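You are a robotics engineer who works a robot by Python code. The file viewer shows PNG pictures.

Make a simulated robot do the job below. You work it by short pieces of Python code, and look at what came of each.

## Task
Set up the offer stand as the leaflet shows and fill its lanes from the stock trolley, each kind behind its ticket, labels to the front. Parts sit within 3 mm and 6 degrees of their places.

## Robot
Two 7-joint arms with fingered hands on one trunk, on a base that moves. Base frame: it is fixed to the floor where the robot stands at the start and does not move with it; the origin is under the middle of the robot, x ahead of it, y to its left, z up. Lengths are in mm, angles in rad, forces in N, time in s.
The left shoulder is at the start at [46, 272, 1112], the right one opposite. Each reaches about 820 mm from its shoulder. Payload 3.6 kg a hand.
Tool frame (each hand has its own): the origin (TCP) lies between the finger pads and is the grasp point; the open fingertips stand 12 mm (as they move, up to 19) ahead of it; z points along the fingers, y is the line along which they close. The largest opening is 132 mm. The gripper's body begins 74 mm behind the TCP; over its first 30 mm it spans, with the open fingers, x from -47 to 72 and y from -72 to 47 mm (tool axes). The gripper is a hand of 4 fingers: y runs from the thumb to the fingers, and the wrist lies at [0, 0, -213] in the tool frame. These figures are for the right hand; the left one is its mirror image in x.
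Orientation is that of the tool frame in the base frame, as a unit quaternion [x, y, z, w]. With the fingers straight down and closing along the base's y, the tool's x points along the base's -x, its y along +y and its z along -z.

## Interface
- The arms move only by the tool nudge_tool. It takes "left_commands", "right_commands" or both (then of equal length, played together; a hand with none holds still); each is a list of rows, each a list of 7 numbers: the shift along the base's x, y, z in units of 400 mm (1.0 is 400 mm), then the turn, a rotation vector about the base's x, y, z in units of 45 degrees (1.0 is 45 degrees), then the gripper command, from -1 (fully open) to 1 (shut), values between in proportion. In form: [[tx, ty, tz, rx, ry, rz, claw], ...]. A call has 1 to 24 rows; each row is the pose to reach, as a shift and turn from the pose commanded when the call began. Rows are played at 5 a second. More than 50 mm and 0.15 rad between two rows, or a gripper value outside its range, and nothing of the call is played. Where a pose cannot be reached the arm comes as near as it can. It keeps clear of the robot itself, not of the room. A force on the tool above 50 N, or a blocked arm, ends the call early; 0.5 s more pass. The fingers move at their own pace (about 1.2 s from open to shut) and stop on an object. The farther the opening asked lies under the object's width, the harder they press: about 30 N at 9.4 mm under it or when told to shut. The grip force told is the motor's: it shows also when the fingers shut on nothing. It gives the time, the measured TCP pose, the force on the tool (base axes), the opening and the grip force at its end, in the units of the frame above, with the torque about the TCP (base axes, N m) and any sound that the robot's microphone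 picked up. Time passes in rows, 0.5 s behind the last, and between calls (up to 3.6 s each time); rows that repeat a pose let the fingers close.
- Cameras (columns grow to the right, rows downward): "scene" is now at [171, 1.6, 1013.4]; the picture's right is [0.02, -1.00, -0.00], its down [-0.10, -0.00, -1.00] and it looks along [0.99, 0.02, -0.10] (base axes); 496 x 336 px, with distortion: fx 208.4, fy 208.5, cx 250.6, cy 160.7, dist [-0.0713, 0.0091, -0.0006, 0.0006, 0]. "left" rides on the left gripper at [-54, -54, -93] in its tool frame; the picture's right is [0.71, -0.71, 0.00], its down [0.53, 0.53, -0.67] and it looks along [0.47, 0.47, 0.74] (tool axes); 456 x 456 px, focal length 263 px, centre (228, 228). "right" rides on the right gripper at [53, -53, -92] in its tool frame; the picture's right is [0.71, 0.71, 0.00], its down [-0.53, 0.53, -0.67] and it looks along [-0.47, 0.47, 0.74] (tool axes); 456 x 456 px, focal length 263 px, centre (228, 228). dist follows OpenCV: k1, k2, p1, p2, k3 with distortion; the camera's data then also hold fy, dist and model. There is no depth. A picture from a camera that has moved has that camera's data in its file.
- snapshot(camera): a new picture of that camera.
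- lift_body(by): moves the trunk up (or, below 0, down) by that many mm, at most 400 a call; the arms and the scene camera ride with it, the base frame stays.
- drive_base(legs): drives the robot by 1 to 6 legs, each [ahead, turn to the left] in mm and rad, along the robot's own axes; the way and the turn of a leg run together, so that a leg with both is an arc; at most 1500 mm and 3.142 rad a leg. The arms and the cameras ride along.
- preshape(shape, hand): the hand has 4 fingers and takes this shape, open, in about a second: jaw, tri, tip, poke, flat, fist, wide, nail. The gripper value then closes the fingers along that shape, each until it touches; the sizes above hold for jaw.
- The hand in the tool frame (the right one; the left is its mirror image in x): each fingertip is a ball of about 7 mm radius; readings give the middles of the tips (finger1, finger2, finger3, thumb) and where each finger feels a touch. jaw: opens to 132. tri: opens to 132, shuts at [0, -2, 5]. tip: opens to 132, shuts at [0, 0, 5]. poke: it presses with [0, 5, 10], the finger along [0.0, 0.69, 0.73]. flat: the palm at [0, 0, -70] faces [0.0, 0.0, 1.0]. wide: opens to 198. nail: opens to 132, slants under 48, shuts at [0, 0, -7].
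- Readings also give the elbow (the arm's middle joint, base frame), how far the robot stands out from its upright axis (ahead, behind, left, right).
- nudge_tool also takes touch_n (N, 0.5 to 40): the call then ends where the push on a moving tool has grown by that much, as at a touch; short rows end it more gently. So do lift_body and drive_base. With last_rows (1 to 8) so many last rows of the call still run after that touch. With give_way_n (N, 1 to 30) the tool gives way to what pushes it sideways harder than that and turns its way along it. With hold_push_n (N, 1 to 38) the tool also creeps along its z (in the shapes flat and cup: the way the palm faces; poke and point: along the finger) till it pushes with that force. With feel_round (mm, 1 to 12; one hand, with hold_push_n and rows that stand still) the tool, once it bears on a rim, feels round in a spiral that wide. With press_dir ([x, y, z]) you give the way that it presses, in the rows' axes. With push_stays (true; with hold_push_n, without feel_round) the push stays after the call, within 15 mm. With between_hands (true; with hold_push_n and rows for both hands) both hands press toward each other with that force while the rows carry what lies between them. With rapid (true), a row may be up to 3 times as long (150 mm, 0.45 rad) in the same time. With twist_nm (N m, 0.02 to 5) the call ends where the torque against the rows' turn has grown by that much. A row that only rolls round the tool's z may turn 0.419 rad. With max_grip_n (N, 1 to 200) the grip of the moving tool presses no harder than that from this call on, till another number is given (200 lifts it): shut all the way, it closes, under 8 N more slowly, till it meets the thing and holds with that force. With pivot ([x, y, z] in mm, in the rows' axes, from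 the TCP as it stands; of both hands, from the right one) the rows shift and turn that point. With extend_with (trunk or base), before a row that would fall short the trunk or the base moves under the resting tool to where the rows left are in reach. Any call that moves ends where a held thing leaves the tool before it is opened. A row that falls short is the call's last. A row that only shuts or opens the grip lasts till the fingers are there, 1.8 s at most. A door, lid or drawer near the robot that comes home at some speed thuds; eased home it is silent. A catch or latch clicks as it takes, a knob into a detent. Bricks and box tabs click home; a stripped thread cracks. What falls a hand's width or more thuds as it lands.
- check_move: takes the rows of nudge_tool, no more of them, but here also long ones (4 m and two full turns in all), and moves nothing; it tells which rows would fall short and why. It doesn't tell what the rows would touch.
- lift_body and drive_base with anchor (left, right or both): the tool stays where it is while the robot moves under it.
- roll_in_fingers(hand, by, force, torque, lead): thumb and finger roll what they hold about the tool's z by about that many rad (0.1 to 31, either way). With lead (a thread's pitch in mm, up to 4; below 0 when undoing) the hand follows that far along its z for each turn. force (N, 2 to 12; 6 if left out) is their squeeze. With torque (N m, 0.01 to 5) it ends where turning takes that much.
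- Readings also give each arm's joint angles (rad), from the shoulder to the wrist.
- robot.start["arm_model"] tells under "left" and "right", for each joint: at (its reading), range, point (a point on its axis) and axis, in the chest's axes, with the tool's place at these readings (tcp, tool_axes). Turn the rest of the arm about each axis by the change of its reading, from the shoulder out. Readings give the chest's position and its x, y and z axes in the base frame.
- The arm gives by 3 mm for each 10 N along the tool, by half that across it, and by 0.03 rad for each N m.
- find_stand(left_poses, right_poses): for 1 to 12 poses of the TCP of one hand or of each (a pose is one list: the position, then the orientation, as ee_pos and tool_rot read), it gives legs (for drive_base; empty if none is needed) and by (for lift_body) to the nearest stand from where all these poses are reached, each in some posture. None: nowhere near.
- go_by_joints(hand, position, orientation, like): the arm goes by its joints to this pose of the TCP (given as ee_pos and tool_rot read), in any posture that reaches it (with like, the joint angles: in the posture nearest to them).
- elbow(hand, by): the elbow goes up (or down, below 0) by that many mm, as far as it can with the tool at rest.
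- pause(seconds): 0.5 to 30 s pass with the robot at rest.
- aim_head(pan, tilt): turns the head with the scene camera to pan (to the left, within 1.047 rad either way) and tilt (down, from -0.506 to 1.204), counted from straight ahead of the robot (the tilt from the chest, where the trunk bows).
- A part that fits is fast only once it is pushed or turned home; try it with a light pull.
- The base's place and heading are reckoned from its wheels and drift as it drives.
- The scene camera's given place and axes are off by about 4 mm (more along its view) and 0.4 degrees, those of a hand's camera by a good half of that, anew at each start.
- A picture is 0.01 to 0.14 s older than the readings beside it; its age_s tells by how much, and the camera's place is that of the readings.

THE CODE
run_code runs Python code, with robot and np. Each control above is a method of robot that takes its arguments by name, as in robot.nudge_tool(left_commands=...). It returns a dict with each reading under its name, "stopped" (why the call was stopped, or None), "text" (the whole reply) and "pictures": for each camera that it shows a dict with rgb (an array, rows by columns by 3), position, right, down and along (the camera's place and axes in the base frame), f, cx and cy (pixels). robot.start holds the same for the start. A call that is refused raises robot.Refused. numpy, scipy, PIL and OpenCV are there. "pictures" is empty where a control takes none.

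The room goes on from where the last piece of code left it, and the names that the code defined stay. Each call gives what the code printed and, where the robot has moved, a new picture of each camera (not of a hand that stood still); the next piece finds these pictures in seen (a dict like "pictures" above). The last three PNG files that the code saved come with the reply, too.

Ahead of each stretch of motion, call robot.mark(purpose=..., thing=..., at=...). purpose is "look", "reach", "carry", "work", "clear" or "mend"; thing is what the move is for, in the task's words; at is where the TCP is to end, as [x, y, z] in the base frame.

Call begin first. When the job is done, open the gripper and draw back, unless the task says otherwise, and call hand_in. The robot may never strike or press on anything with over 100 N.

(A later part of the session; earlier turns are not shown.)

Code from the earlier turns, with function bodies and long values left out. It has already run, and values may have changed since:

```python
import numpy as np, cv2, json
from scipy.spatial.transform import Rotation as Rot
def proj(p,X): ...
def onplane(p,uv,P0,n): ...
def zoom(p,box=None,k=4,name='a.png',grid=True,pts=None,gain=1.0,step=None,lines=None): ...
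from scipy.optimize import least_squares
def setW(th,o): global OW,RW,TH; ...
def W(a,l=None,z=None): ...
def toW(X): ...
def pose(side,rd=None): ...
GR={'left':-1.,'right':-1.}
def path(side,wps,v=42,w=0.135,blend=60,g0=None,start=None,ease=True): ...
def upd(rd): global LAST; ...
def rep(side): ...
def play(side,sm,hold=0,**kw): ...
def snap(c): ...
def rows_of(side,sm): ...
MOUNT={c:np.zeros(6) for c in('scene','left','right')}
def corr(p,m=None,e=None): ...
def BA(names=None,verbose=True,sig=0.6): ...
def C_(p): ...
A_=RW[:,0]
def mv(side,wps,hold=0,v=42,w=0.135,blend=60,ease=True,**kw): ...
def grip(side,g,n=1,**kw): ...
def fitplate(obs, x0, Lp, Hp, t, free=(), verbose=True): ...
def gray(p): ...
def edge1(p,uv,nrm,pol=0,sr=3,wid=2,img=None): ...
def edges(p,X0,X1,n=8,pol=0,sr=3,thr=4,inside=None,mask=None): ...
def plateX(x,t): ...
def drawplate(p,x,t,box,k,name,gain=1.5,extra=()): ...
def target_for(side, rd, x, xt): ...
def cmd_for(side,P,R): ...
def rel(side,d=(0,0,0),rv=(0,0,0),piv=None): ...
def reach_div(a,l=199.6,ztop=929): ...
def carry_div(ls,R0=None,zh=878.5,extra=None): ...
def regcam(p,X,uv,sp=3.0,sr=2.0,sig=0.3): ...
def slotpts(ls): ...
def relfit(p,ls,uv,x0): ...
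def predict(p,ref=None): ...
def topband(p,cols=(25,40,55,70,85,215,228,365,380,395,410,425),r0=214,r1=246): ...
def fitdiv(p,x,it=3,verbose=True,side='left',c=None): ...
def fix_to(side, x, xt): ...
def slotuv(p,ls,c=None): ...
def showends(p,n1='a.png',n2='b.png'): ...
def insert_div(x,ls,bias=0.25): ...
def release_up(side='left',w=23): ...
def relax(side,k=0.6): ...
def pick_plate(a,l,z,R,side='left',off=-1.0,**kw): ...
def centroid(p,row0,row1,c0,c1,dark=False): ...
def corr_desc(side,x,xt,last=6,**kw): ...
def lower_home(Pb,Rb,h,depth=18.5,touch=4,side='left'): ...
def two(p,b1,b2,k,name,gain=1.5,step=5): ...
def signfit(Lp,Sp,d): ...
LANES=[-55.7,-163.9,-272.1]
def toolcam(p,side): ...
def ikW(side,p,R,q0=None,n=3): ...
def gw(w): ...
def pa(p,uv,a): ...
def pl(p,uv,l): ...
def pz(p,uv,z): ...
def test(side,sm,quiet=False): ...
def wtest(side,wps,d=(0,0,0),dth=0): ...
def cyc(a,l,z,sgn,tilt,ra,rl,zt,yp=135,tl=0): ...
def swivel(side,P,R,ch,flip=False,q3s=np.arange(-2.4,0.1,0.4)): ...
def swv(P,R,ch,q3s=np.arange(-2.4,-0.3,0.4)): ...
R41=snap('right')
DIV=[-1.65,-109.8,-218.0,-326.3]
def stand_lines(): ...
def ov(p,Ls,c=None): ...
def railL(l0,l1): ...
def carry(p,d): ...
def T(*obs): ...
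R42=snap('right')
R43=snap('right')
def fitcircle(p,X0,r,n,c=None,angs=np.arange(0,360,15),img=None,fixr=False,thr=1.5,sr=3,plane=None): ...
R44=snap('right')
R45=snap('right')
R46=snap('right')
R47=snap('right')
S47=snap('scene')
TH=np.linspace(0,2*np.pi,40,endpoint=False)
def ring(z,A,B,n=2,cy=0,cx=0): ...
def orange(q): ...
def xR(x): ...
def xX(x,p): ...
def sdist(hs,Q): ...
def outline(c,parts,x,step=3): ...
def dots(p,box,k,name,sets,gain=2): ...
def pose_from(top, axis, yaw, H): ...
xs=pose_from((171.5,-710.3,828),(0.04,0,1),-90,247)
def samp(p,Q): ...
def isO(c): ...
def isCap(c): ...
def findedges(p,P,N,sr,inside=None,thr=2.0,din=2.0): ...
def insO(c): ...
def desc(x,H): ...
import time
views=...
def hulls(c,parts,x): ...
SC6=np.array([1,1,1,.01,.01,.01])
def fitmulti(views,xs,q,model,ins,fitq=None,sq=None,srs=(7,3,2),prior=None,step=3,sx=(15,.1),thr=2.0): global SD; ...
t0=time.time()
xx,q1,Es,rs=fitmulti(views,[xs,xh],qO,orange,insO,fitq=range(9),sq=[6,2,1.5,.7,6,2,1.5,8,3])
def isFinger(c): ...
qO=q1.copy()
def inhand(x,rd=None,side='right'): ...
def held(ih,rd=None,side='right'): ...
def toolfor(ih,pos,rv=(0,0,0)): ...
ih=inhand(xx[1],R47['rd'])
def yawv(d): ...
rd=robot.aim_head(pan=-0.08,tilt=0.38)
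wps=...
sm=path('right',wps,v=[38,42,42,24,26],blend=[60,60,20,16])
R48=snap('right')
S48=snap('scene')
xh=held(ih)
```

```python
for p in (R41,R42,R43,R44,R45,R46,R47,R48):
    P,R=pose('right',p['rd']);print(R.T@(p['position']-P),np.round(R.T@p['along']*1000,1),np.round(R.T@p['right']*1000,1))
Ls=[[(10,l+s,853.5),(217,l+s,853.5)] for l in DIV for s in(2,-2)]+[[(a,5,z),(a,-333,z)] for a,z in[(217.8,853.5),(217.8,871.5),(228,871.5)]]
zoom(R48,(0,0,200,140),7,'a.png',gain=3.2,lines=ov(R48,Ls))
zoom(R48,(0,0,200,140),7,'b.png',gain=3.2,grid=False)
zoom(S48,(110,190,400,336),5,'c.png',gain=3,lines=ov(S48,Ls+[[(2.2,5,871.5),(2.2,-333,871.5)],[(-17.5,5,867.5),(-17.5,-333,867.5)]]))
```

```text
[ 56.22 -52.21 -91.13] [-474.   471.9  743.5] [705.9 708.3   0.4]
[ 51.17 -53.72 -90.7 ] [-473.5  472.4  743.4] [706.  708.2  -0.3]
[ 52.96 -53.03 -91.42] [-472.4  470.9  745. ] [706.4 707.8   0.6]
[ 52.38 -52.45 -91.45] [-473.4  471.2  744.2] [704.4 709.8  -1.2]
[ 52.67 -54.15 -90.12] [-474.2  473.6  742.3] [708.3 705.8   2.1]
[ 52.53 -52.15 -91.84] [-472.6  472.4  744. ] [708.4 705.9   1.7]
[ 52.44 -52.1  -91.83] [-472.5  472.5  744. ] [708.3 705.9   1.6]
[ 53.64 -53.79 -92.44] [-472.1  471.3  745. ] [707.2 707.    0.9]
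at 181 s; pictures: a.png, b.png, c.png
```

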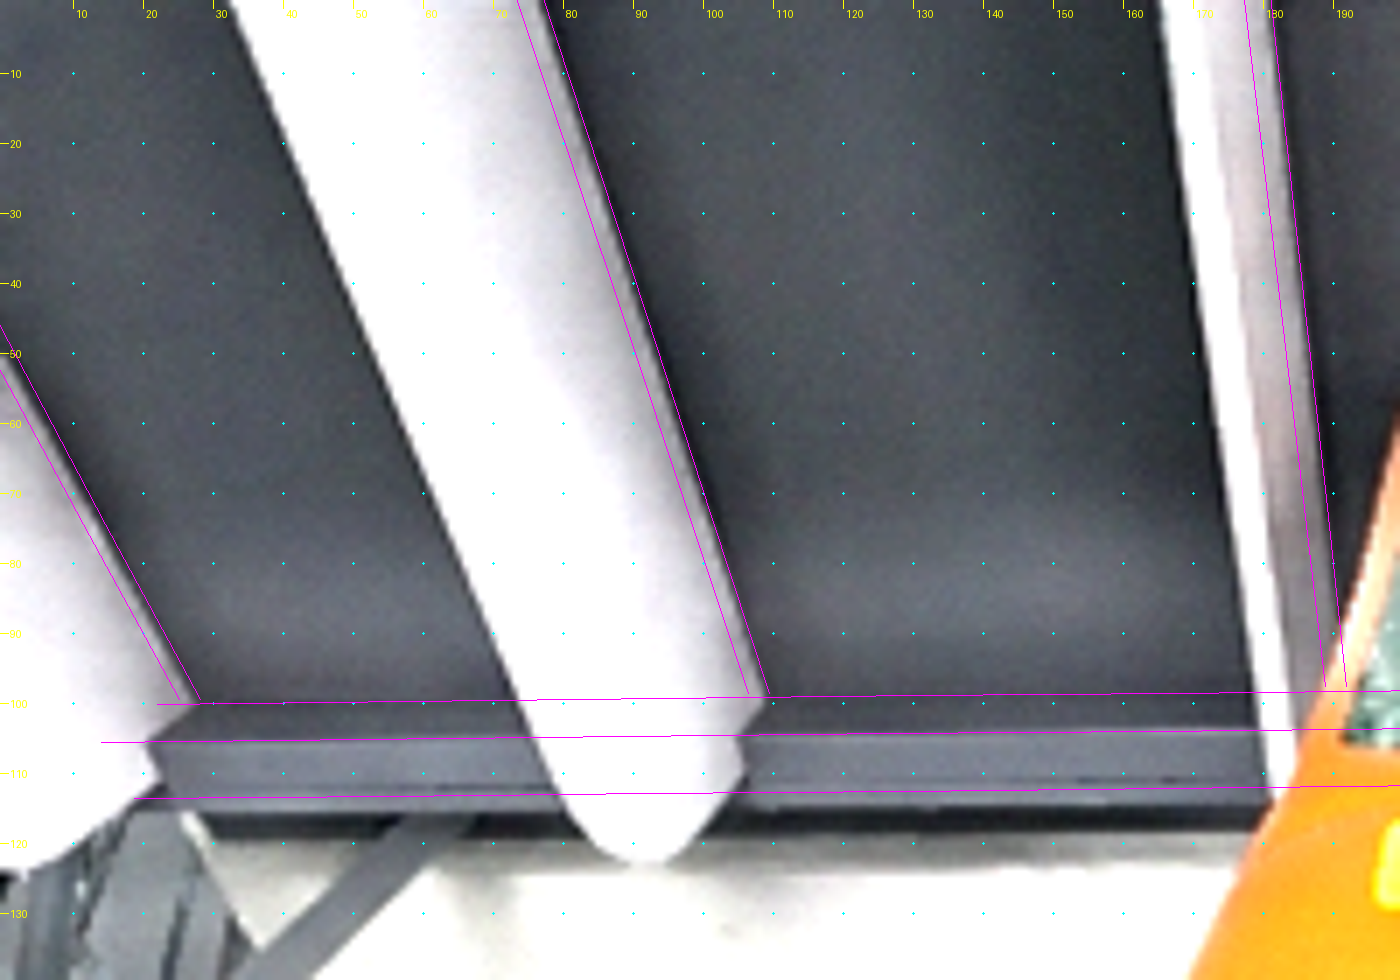

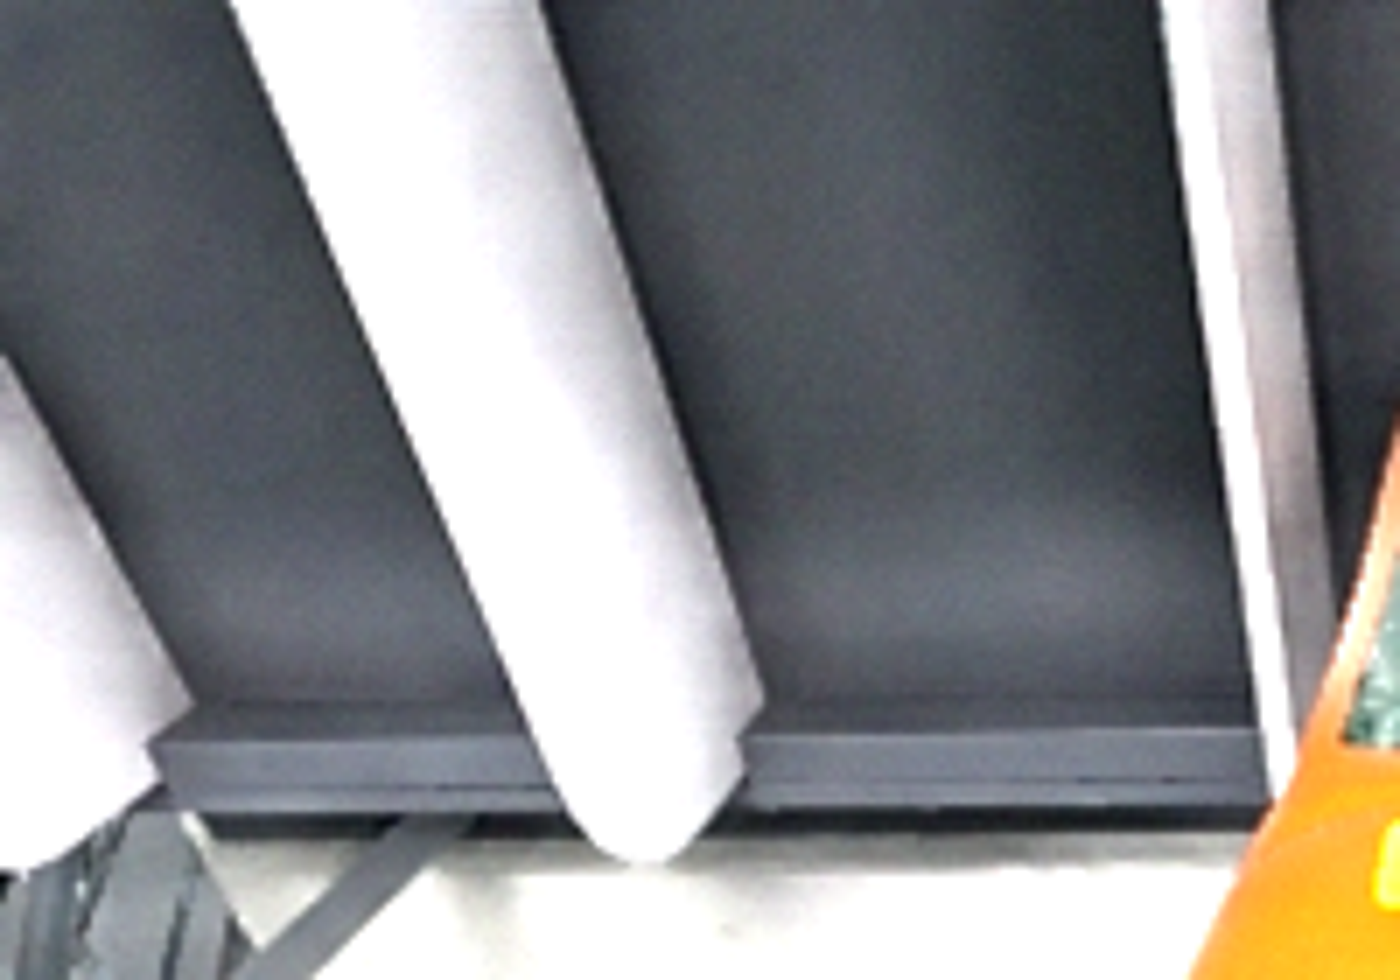

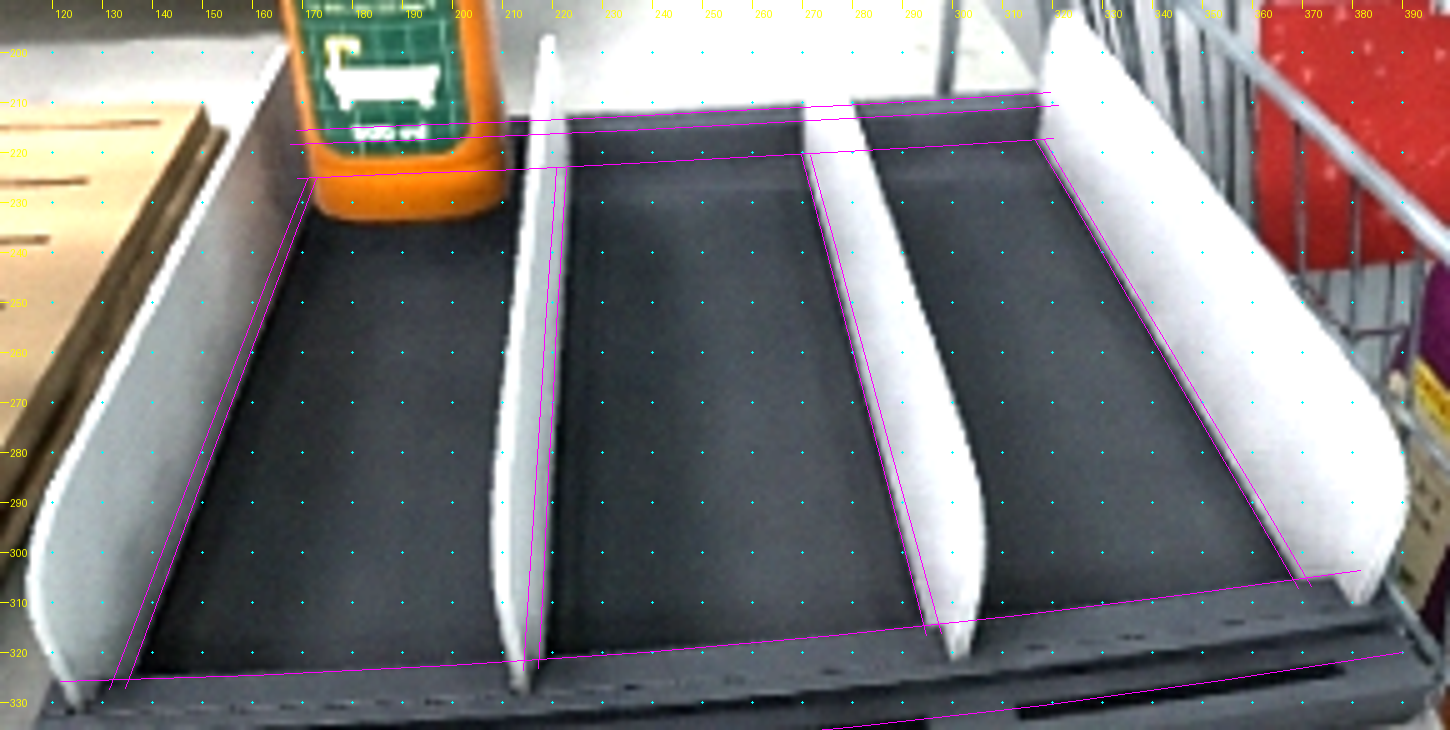

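```python
PLACED=[]   # (parts, x)
def hid_by_div(cw,X):
    for l in DIV:
        if (cw[1]-l)*(X[1]-l)<0 and abs(X[1]-l)>2.5:
            for dl in(-4,4):
                t=(l+dl-cw[1])/(X[1]-cw[1]);Y=cw+t*(X-cw)
                if -8<Y[0]<230 and Y[2]<930: return True
    return False
def standsegs(cw):
    S_=[]
    for l in DIV:
        s=1 if cw[1]>l else -1
        if abs(cw[1]-l)>14: S_.append(('D%d'%DIV.index(l),np.array([28,l+2*s,853.5]),np.array([210,l+2*s,853.5]),12,np.array([0,-s*1.,0]),5))
    for l in LANES:
        S_.append(('Bin',np.array([217.8,l+44,871.5]),np.array([217.8,l-44,871.5]),8,np.array([1.,0,0]),.8))
        S_.append(('Fin',np.array([2.2,l+44,871.5]),np.array([2.2,l-44,871.5]),8,np.array([-1.,0,0]),.8))
    return S_
def regstand(p,extra=(),verbose=True,sp=1.5,sr_=2.5,use=None):
    c=C_(p);cw=toW(c['position']);occ=[h for parts,x in list(PLACED)+list(extra) for h in hulls(c,parts,x)]
    e=np.zeros(6)
    for sr in (2.5,1.5):
        c2=corr(c,np.zeros(6),e);obs=[]
        for nm,X0,X1,n,bright,thr in standsegs(cw):
            if use and nm[0] not in use: continue
            for t in np.linspace(0,1,n):
                X=X0+(X1-X0)*t
                if hid_by_div(cw,X) or (W(X)-c['position'])@c['along']<30: continue
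                a=proj(c2,W(X))[0]
                if p['cam']!='scene' and a[1]>150: continue
                if occ and sdist(occ,a[None])[0]>-5: continue
                b=proj(c2,W(X+(X1-X0)*.01))[0];tg=b-a;nr=np.array([-tg[1],tg[0]]);nr/=np.linalg.norm(nr)
                if nr@(proj(c2,W(X+bright))[0]-a)<0: nr=-nr
                q,s=edge1(p,a,nr,1,sr)
                if q is not None and s>thr and abs((q-a)@nr)<sr-.15: obs.append((nm,X,q,nr))
        if not obs: return c
        Xs=W(np.array([o[1] for o in obs]));Q=np.array([o[2] for o in obs]);N=np.array([o[3] for o in obs])
        sg=np.array([1.6 if o[0][0]=='D' else .7 for o in obs])
        f=lambda e:np.r_[((proj(corr(c,np.zeros(6),e),Xs)-Q)*N).sum(1)/sg,e[:3]/sp,e[3:]/sr_]
        s=least_squares(f,e,loss='soft_l1');e=s.x
    if verbose:
        r=s.fun[:len(obs)]*sg;nm=np.array([o[0] for o in obs])
        print(p['cam'],'reg',e.round(1),{k:(int((nm==k).sum()),round(float(np.median(r[nm==k])),2)) for k in sorted(set(nm.tolist()))})
    out=corr(c,np.zeros(6),e);out['obs']=obs;return out
ex=[(orange(qO),xh)]
cr=regstand(R48,ex);cs=regstand(S48,ex,sp=2.5,sr_=4)
xx,q2,Es,rs=fitmulti([(R48,cr,0,None)],[xh],qO,orange,insO);print('hand ',desc(xx[0],qO[0]),rs,SD)
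xx,q2,Es,rs=fitmulti([(S48,cs,0,None)],[xh],qO,orange,insO);print('scene',desc(xx[0],qO[0]),rs,SD)
xx,q2,Es,rs=fitmulti([(R48,cr,0,None),(S48,cs,0,None)],[xh],qO,orange,insO,fitq=range(9),sq=[3,1,1,.4,4,1,1,5,2]);print('both',desc(xx[0],q2[0]),rs,q2,SD)
dots(R48,(130,0,330,270),4,'a.png',[(outline(cr,orange(q2),xx[0])[0],'cyan'),(Es[0],'red')],gain=1.6)
dots(S48,(130,90,240,250),7,'b.png',[(outline(cs,orange(q2),xx[0],2)[0],'cyan'),(Es[1],'red')],gain=1.6)
```

```text
right reg [ 0.2 -0.2  0.9 -0.2  0.2  1. ] {'Bin': (12, -0.03), 'D0': (4, -0.3), 'D1': (5, -0.0), 'D2': (6, -0.11), 'D3': (3, -0.31)}
scene reg [-0.6  0.5 -0.5  1.4 -1.8 -0.2] {'Bin': (14, 0.1), 'D0': (10, -0.12), 'D1': (12, 0.06), 'D2': (12, 0.01), 'D3': (12, -0.2), 'Fin': (22, 0.0)}
hand  bottom [179.6 -53.9 880.1] top [ 176.3  -54.5 1123.9] lean(a,l) [-0.76 -0.14] yaw -1.4 [(97, 0.3)] [0.14 0.22 0.21 0.11 0.12 0.98]
scene bottom [188.6 -50.1 871.3] top [ 174.4  -55.  1114.6] lean(a,l) [-3.33 -1.14] yaw 1.0 [(114, 0.44)] [0.75 0.37 0.52 0.36 0.9  2.9 ]
both bottom [179.8 -53.5 878.3] top [ 176.8  -54.5 1123.5] lean(a,l) [-0.71 -0.24] yaw -1.9 [(99, 0.21), (100, 0.43)] [245.19  38.89  22.73   2.85 187.09   2.79  -0.1  169.3   18.43] [0.49 0.17 0.45 0.09 0.21 0.83 0.18 0.19 0.48 0.25 0.29 0.19 0.62 0.29 0.57]
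at 181 s; pictures: a.png, b.png
```

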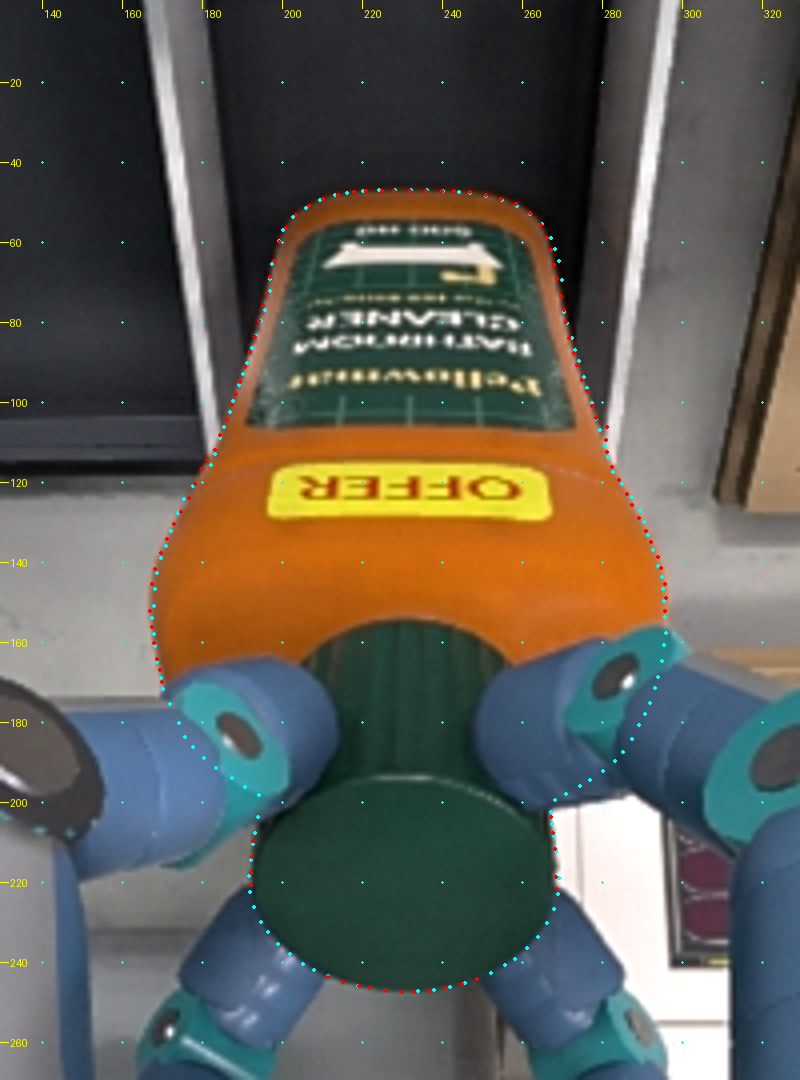

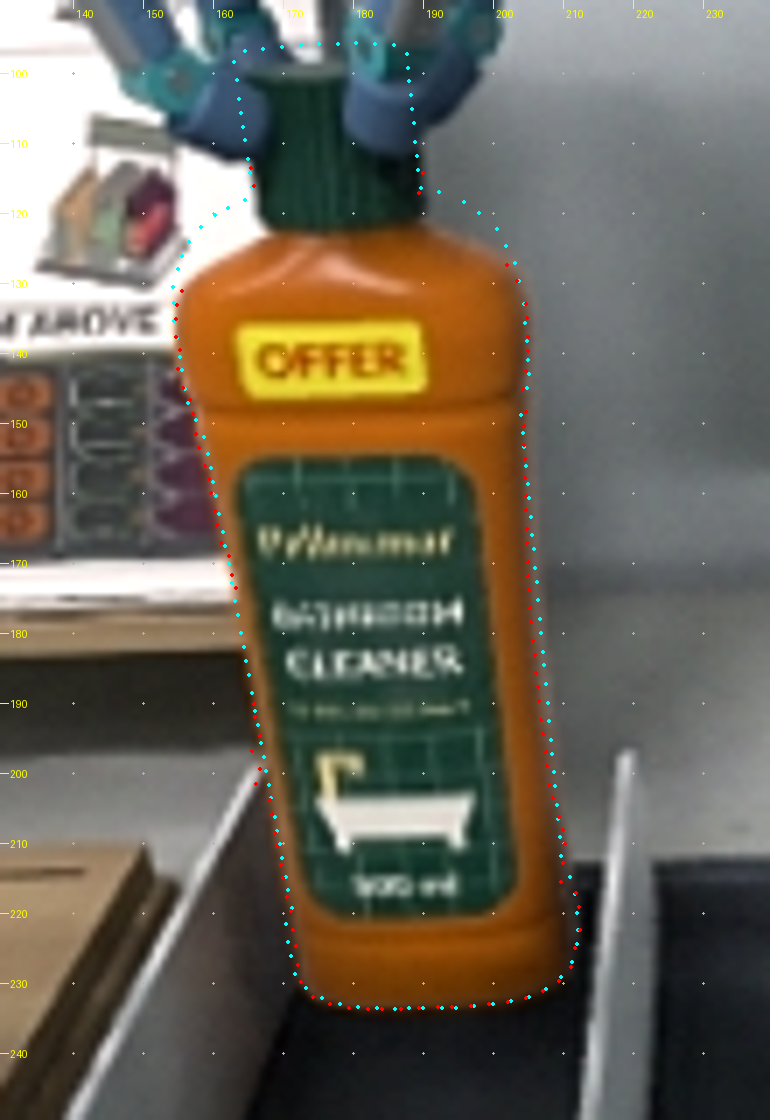

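```python
NOMR=dict(R48);v0=np.array([-473.1,471.9,744.0]);v0/=np.linalg.norm(v0);r0=np.array([707.1,707.1,.7]);r0-=v0*(r0@v0);r0/=np.linalg.norm(r0)
NOMR.update(position=np.array([52.8,-53.0,-91.5]),along=v0,right=r0,down=np.cross(v0,r0));NOMR.pop('e',None)
def tipov(p,m,name,box,k):
    c=corr(NOMR,m);tips=np.array(p['rd']['right_fingertips']);sets=[]
    for t in tips:
        d=t-c['position'];d/=np.linalg.norm(d);e1=np.cross(d,[0,0,1.]);e1/=np.linalg.norm(e1);e2=np.cross(d,e1)
        sets+=list(proj(c,t+7*(np.cos(TH)[:,None]*e1+np.sin(TH)[:,None]*e2)))
    return sets
dots(R44,(120,120,340,290),6,'a.png',[(tipov(R44,np.zeros(6),0,0,0),'red'),(tipov(R44,MOUNT['right'],0,0,0),'cyan')])
dots(R42,(40,50,420,320),3,'b.png',[(tipov(R42,np.zeros(6),0,0,0),'red'),(tipov(R42,MOUNT['right'],0,0,0),'cyan')])
```

```text
at 181 s; pictures: a.png, b.png
```

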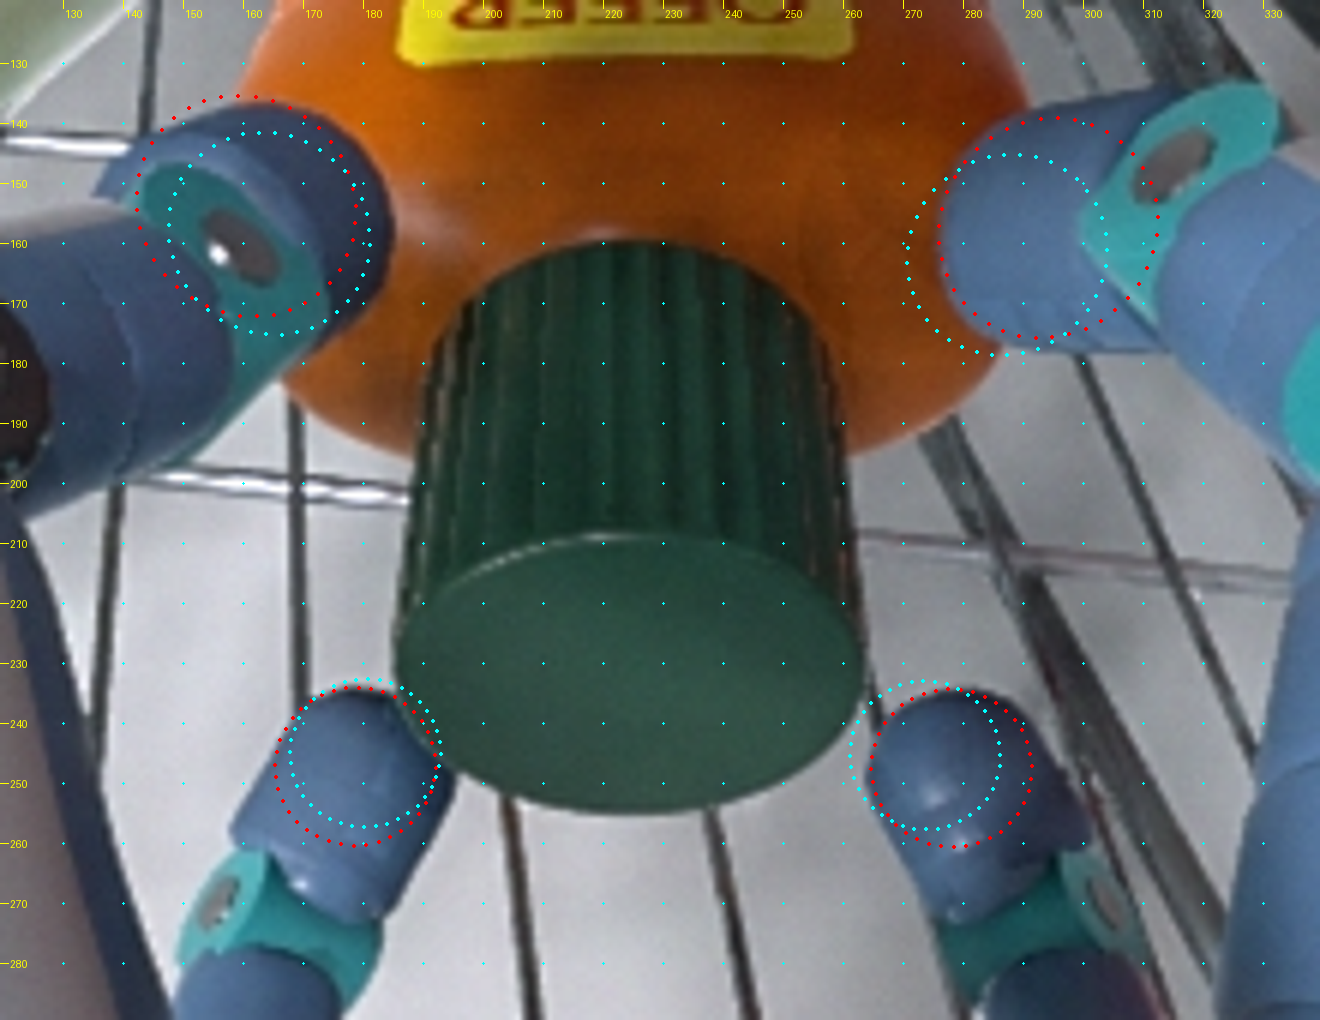

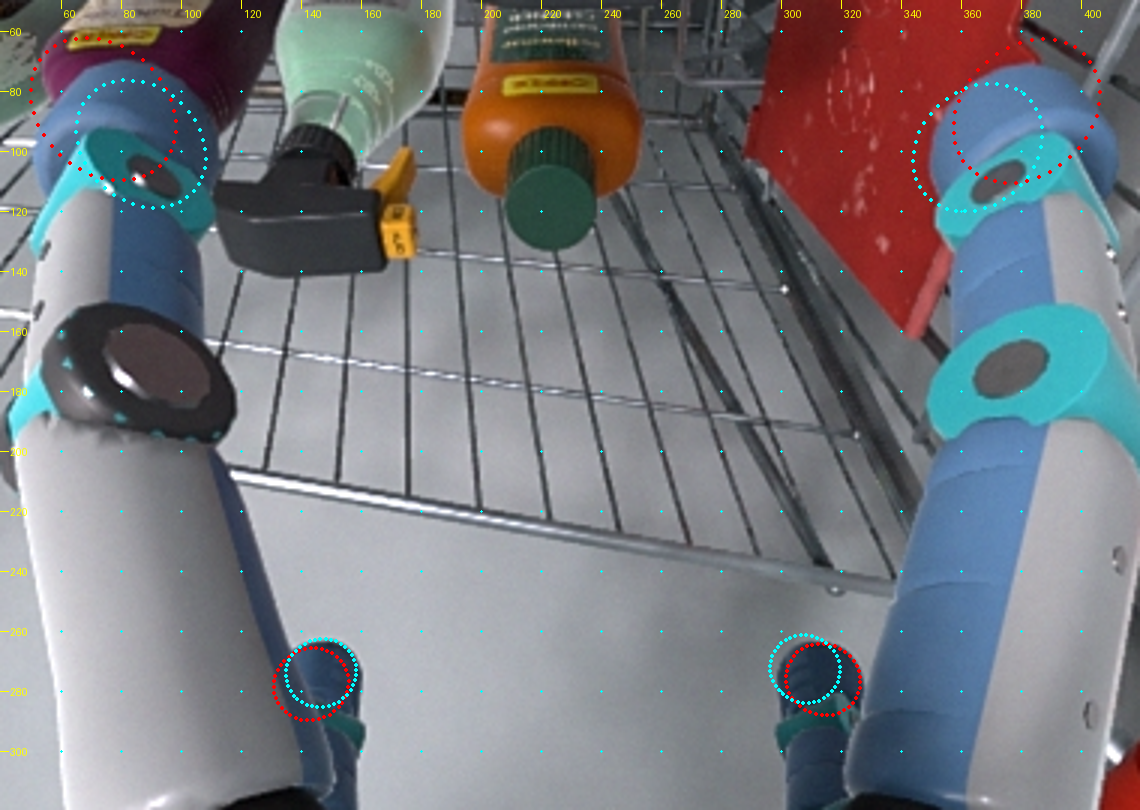

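```python
tipobs=[(R44,[(295,159),(277.7,248),(181,248),(166,155.5)],[1.7,1.2,1.2,1.7]),(R42,[(377,94),(311,275.5),(147.5,275.5),(80,94)],[3,1.2,1.2,3])]
def capedges(p,X,n,angs):
    c=C_(p);e1=np.cross(n,A_);e1/=np.linalg.norm(e1);e2=np.cross(n,e1);Q=[]
    X,r,_,_=fitcircle(p,X,18,n,thr=.8)
    for t in np.radians(angs):
        a=proj(c,X+r*(np.cos(t)*e1+np.sin(t)*e2))[0];b=proj(c,X+r*(np.cos(t+.05)*e1+np.sin(t+.05)*e2))[0];tg=b-a
        q,s=edge1(p,a,[-tg[1],tg[0]],0,1.5,wid=1)
        if q is not None and s>1: Q.append(q)
    return np.array(Q)
angs=np.arange(0,360,15);nS=xR(np.r_[0,0,0,xs[3:]])[:,2]
CE=[(p,capedges(p,W(171.6,-710.6,828),nS,angs)) for p in (R42,R43,R44)]
nH=xR(xx[0])[:,2];CH=capedges(R48,W(176.5,-54.5,1123.5),nH,angs)
o48=cr['obs'];o41=regstand(R41)['obs']
P48,R48t=pose('right',R48['rd'])
zs=pa(cs,(176,99.3),180)[2];print('scene cap top z',zs)
def fcal(v):
    m=v[:6];E=v[6:36].reshape(5,6);Xs=W(v[36:39]);Xh=W(v[39:42]);r=v[42];res=[m/np.array([1.8,1.8,3,3,3,3]),(E/[.7,.7,.7,1.5,1.5,1.5]).ravel()]
    cams=[corr(p,m,e) for p,e in zip((R42,R43,R44,R48,R41),E)]
    for (p,Q),c in zip(CE,cams): res.append((np.linalg.norm(onplane(c,Q,Xs,nS)-Xs,axis=1)-r)/.6)
    res.append((np.linalg.norm(onplane(cams[3],CH,Xh,nH)-Xh,axis=1)-r)/.5)
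    for o,c in ((o48,cams[3]),(o41,cams[4])):
        res.append(((proj(c,W(np.array([k[1] for k in o])))-np.array([k[2] for k in o]))*np.array([k[3] for k in o])).sum(1)/1.5)
    cn=corr(NOMR,m)
    for p,uv,sg in tipobs: res.append(((proj(cn,np.array(p['rd']['right_fingertips']))-np.array(uv))/np.array(sg)[:,None]).ravel())
    res.append([(v[41]-zs)/1.5,(r-18.1)/.4]);res.append((v[36:39]-[169.5,-707.5,828.5])/2.5)
    Rc=np.c_[cams[3]['right'],cams[3]['down'],cams[3]['along']]@np.c_[cn['right'],cn['down'],cn['along']].T
    ct=Rc.T@(Xh-cams[3]['position'])+cn['position'];res.append((ct[:2]-[-1.2,1.2])/.8)
    return np.concatenate(res)
s=least_squares(fcal,np.r_[MOUNT['right'],np.zeros(30),171.6,-710.6,828,177,-54.5,1121,18],loss='soft_l1')
print(s.x[:6],s.x[6:36].reshape(5,6),s.x[36:],s.fun[-25:],sep='\n')
```

```text
right reg [-0.3 -0.4 -0.1  0.8 -0.2 -0.5] {'D2': (6, -0.09), 'D3': (12, -0.04), 'Fin': (10, 0.01)}
scene cap top z 1119.6020612977968
[-0.93  0.13 -4.67  2.18  2.39  0.41]
[[ 0.14 -0.32  0.06  0.49  0.17  0.05]
 [-0.18  0.04  0.02 -0.08 -0.14 -0.04]
 [-0.03  0.28 -0.34 -0.29 -0.01  0.01]
 [ 0.48  0.02 -0.16 -0.08  0.16  0.27]
 [ 0.19 -0.14 -0.13  0.53  0.69  0.06]]
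[ 170.27 -712.83  825.5   179.17  -55.66 1120.67   17.89]
[ 0.1  -0.04 -1.41  1.28 -0.23 -0.69  0.41 -0.86 -0.41  1.27 -0.8   0.35  0.92 -0.54 -0.67  0.84  1.52  0.05  0.72 -0.53  0.31 -2.13 -1.2  -0.46  0.86]
at 181 s; pictures: none, as the robot has not moved
```

```python
MOUNT['right']=s.x[:6].copy()
def orange(q):
    H,A,B,n,hs,ws,ds,zw,zf=q[:9]
    rc=17.9;hc=31
    R_=[ring(0,A-2.5,B-2.5,n),ring(4,A,B,n),ring(zf,A,B,n),ring(zf+6,A-ws,B-ds,n),ring(zw-10,A-ws,B-ds,n),ring(zw,A,B,n),ring(hs,A,B,n)]
    z1=H-hc-2
    for f,u in ((.92,.28),(.7,.55),(.35,.8),(0,1.)):
        R_.append(ring(hs+(z1-hs)*u,16+(A-16)*f,16+(B-16)*f**.7,2+(n-2)*f))
    parts=[np.r_[a,b] for a,b in zip(R_[:-1],R_[1:])]
    parts.append(np.r_[ring(H-hc,rc,rc),ring(H,rc,rc)])
    return parts
cr=regstand(R48,ex);xh=xx[0]+[1,-.7,-2,0,0,0];xs=pose_from((170.3,-712.8,825.5),(0.045,0,1),-90,243)
views=[(R42,C_(R42),0,lambda e:e[1]>55),(R43,C_(R43),0,lambda e:e[1]>38),(R44,C_(R44),0,lambda e:e[1]>86),(R48,cr,1,None),(S48,cs,1,None)]
q2[0]=243
xx,q2,Es,rs=fitmulti(views,[xs,xh],q2,orange,insO,fitq=range(9),sq=[3,1,1,.4,4,1,1,5,2]);print(q2,rs,SD[6:])
for x in xx: print(desc(x,q2[0]))
qO=q2.copy();xh=xx[1]
dots(R48,(130,0,330,270),4,'a.png',[(outline(cr,orange(q2),xh)[0],'cyan'),(Es[3],'red')],gain=1.6)
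dots(S48,(130,90,240,250),7,'b.png',[(outline(cs,orange(q2),xh,2)[0],'cyan'),(Es[4],'red')],gain=1.6)
```

```text
right reg [ 0.8  0.5 -0.9  0.  -0.1  0.7] {'Bin': (12, 0.0), 'D0': (4, 0.42), 'D1': (5, -0.28), 'D2': (6, 0.17), 'D3': (3, 0.42)}
[244.36  38.5   22.29   3.   191.99   2.94  -0.9  168.9   17.98] [(46, 0.38), (95, 0.34), (78, 0.37), (95, 0.19), (99, 0.63)] [0.31 0.17 0.44 0.09 0.18 0.84 0.16 0.12 0.33 0.18 0.16 0.15 0.56 0.21 0.57]
bottom [ 159.5 -712.8  580.8] top [ 170.3 -713.1  824.9] lean(a,l) [ 2.53 -0.07] yaw -90.1
bottom [180.2 -53.8 877.8] top [ 178.1  -55.4 1122.2] lean(a,l) [-0.49 -0.36] yaw -2.1
at 181 s; pictures: a.png, b.png
```

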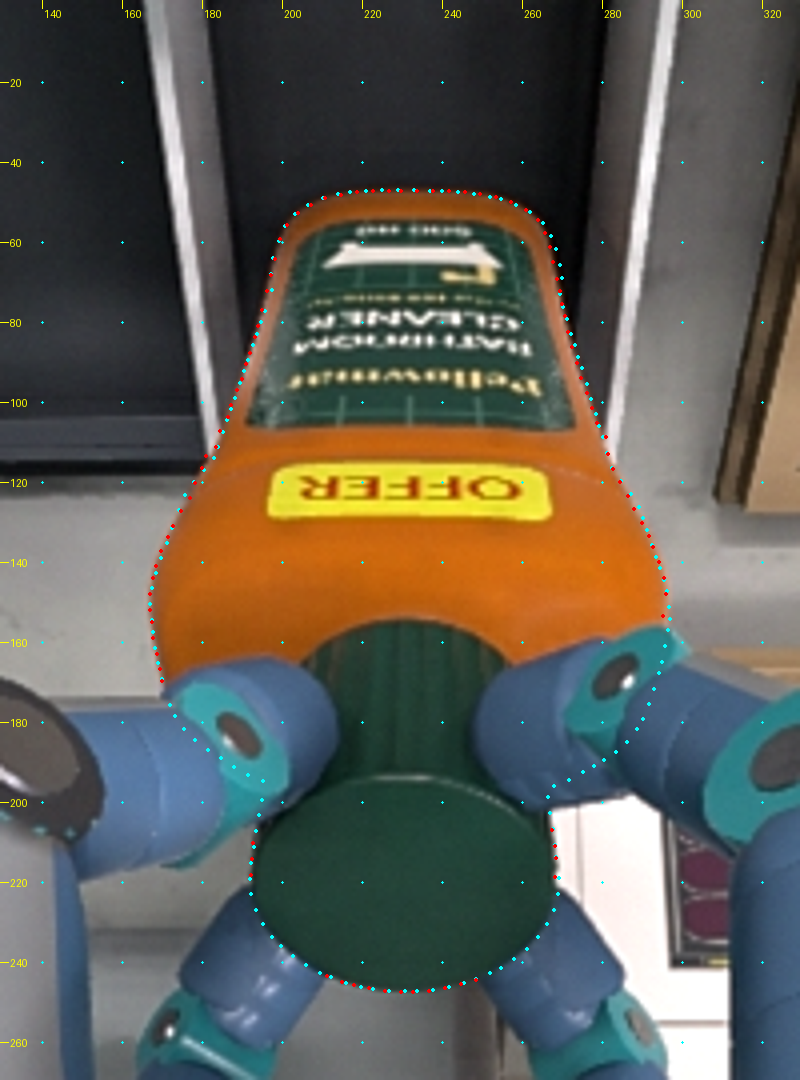

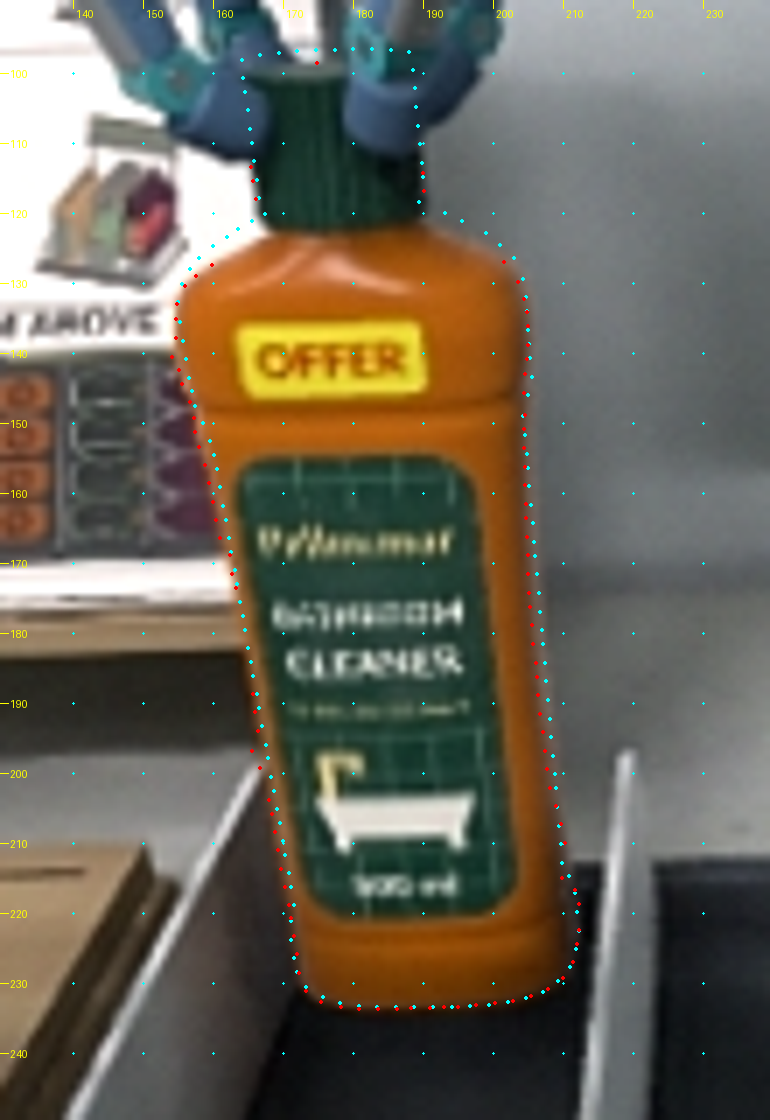

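```python
def measure(model,q,ins,xg,side='right',scene=True,show=True,tag=None,srs=(6,3,2),box=(120,0,340,270),sbox=None):
    global MR,MS,MCR,MCS
    MR=snap('right');ex=[(model(q),xg)];MCR=regstand(MR,ex)
    views=[(MR,MCR,0,None)]
    if scene:
        MS=snap('scene');MCS=regstand(MS,ex,sp=2.5,sr_=4,verbose=False);views.append((MS,MCS,0,None))
    xx,_,Es,rs=fitmulti(views,[xg],q,model,ins,srs=srs);x=xx[0]
    print(desc(x,q[0]),rs)
    if show:
        dots(MR,box,4,'a.png',[(outline(MCR,model(q),x)[0],'cyan'),(Es[0],'red')],gain=1.6)
        if scene:
            o=outline(MCS,model(q),x,2)[0];b=sbox or (int(o[:,0].min())-30,int(o[:,1].min())-40,int(o[:,0].max())+30,int(o[:,1].max())+15)
            dots(MS,b,5,'b.png',[(o,'cyan'),(Es[1],'red')],gain=1.6)
    return x
def shift_to(x,xt,side='right'):
    # rigid change taking bottle pose x to xt, applied to the commanded pose
    return fix_to(side,x,np.array(xt,float))
ih=inhand(xh)
xt=np.array([189.5,-55.7,858,0,0,0.])
P,R=shift_to(xh,xt);Pm=P+RW@np.array([0,0,6.])
play('right',path('right',[(Pm,R,1.),(P,R,1.)],v=8,blend=4),hold=1,touch_n=3)
xh=measure(orange,qO,insO,held(ih))
```

```text
right t 182.4 W [ 188.95  -57.92 1098.9 ] err [-0.62  0.19 -0.04] rot [0.002, 0.004, -0.004] F [ 0.06  0.51 -5.9 ] T [0.04, -0.01, -0.01] w 33.7 gf 29.8 stop None
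   q [1.819, 0.04, -1.372, 0.703, 1.717, -1.557, 0.215] elbow [  -3.61 -284.86 1304.4 ]
   ! right_touch: [[16.9, 0.2, 4.0], [-0.3, 19.1, 4.0], [-18.2, 0.2, 4.1], [-0.4, -17.3, 4.5]]
   ! right joints allow a turn about the tool's z of: [1.571, -3.142]
right reg [ 0.2  0.3 -1.5  0.3 -0.  -0.6] {'Bin': (12, -0.03), 'D0': (4, 0.38), 'D1': (4, -0.28), 'D2': (5, 0.42), 'D3': (1, 0.83)}
bottom [191.3 -56.3 858.2] top [ 189.7  -57.4 1102.5] lean(a,l) [-0.38 -0.27] yaw -0.1 [(97, 0.22), (94, 0.87)]
at 183 s; pictures: scene, right, a.png, b.png
```

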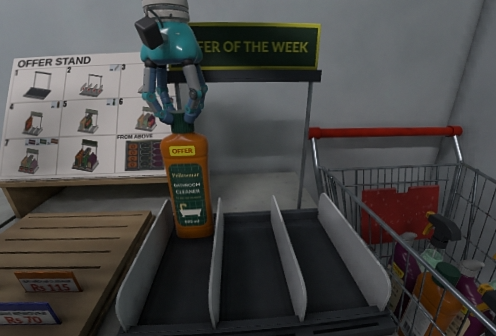

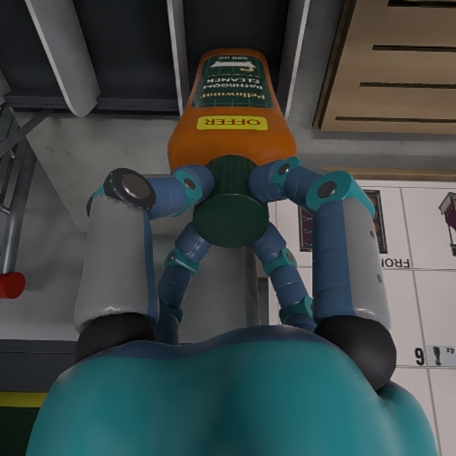

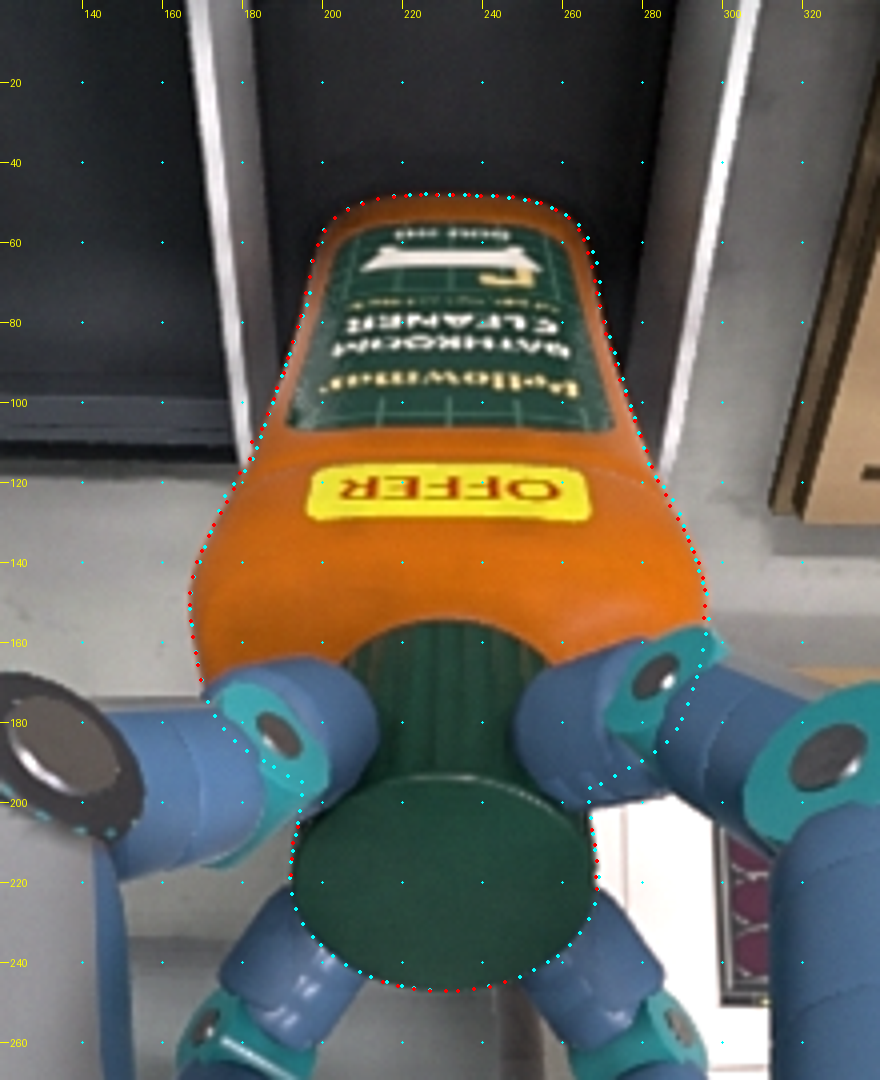

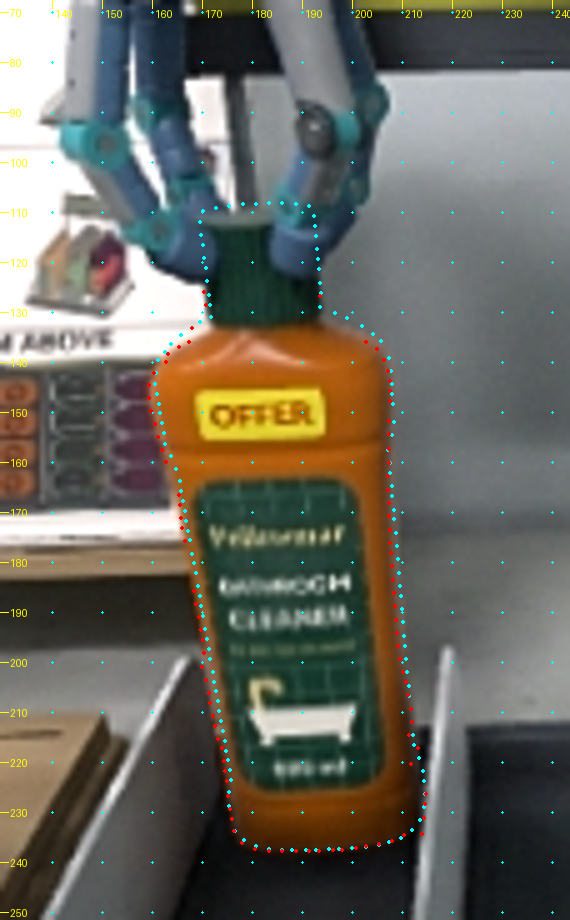

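```python
def touchdown(x,tgt,tn=4,extra=4,rot=True):
    xt=np.array([tgt[0],tgt[1],x[2],0,0,0.])
    if not rot: xt[3:]=x[3:]
    P,R=shift_to(x,xt);h=x[2]-853.5
    sm=[(P-[0,0,h*.35],R,GR['right'])]+[(P-[0,0,d],R,GR['right']) for d in np.arange(h*.35+1.5,h+extra+1.4,1.5)]
    return play('right',sm,touch_n=tn)
ih=inhand(xh)
touchdown(xh,(189.6,-56.0))
xh=measure(orange,qO,insO,held(ih))
```

```text
right t 184.1 W [ 188.98  -57.51 1099.  ] err [-0.5  -0.82  9.18] rot [0.007, -0.003, -0.006] F [-0.32  0.95 -5.5 ] T [0.01, -0.0, 0.02] w 33.7 gf 30.3 stop None
   q [1.817, 0.037, -1.372, 0.702, 1.716, -1.557, 0.215] elbow [  -1.06 -283.18 1305.6 ]
   ! right_touch: [[17.4, -0.4, 4.0], [0.1, 18.9, 4.4], [-19.2, 0.1, 4.7], [0.2, -17.0, 4.4]]
   ! right hand out of reach, approached as far as the arm can: row 3 (row 3: the arm would meet the robot's body; short by 4.0 mm and 0.0 rad)
   ! right joints allow a turn about the tool's z of: [0.0, -3.142]
right reg [ 0.1 -0.  -1.5  0.6 -0.3 -0.4] {'Bin': (12, -0.04), 'D0': (4, 0.34), 'D1': (4, -0.27), 'D2': (5, 0.38), 'D3': (1, 0.93)}
bottom [190.6 -55.7 858. ] top [ 189.4  -57.2 1102.3] lean(a,l) [-0.29 -0.35] yaw 0.2 [(95, 0.2), (91, 0.76)]
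at 184 s; pictures: scene, a.png, b.png
```

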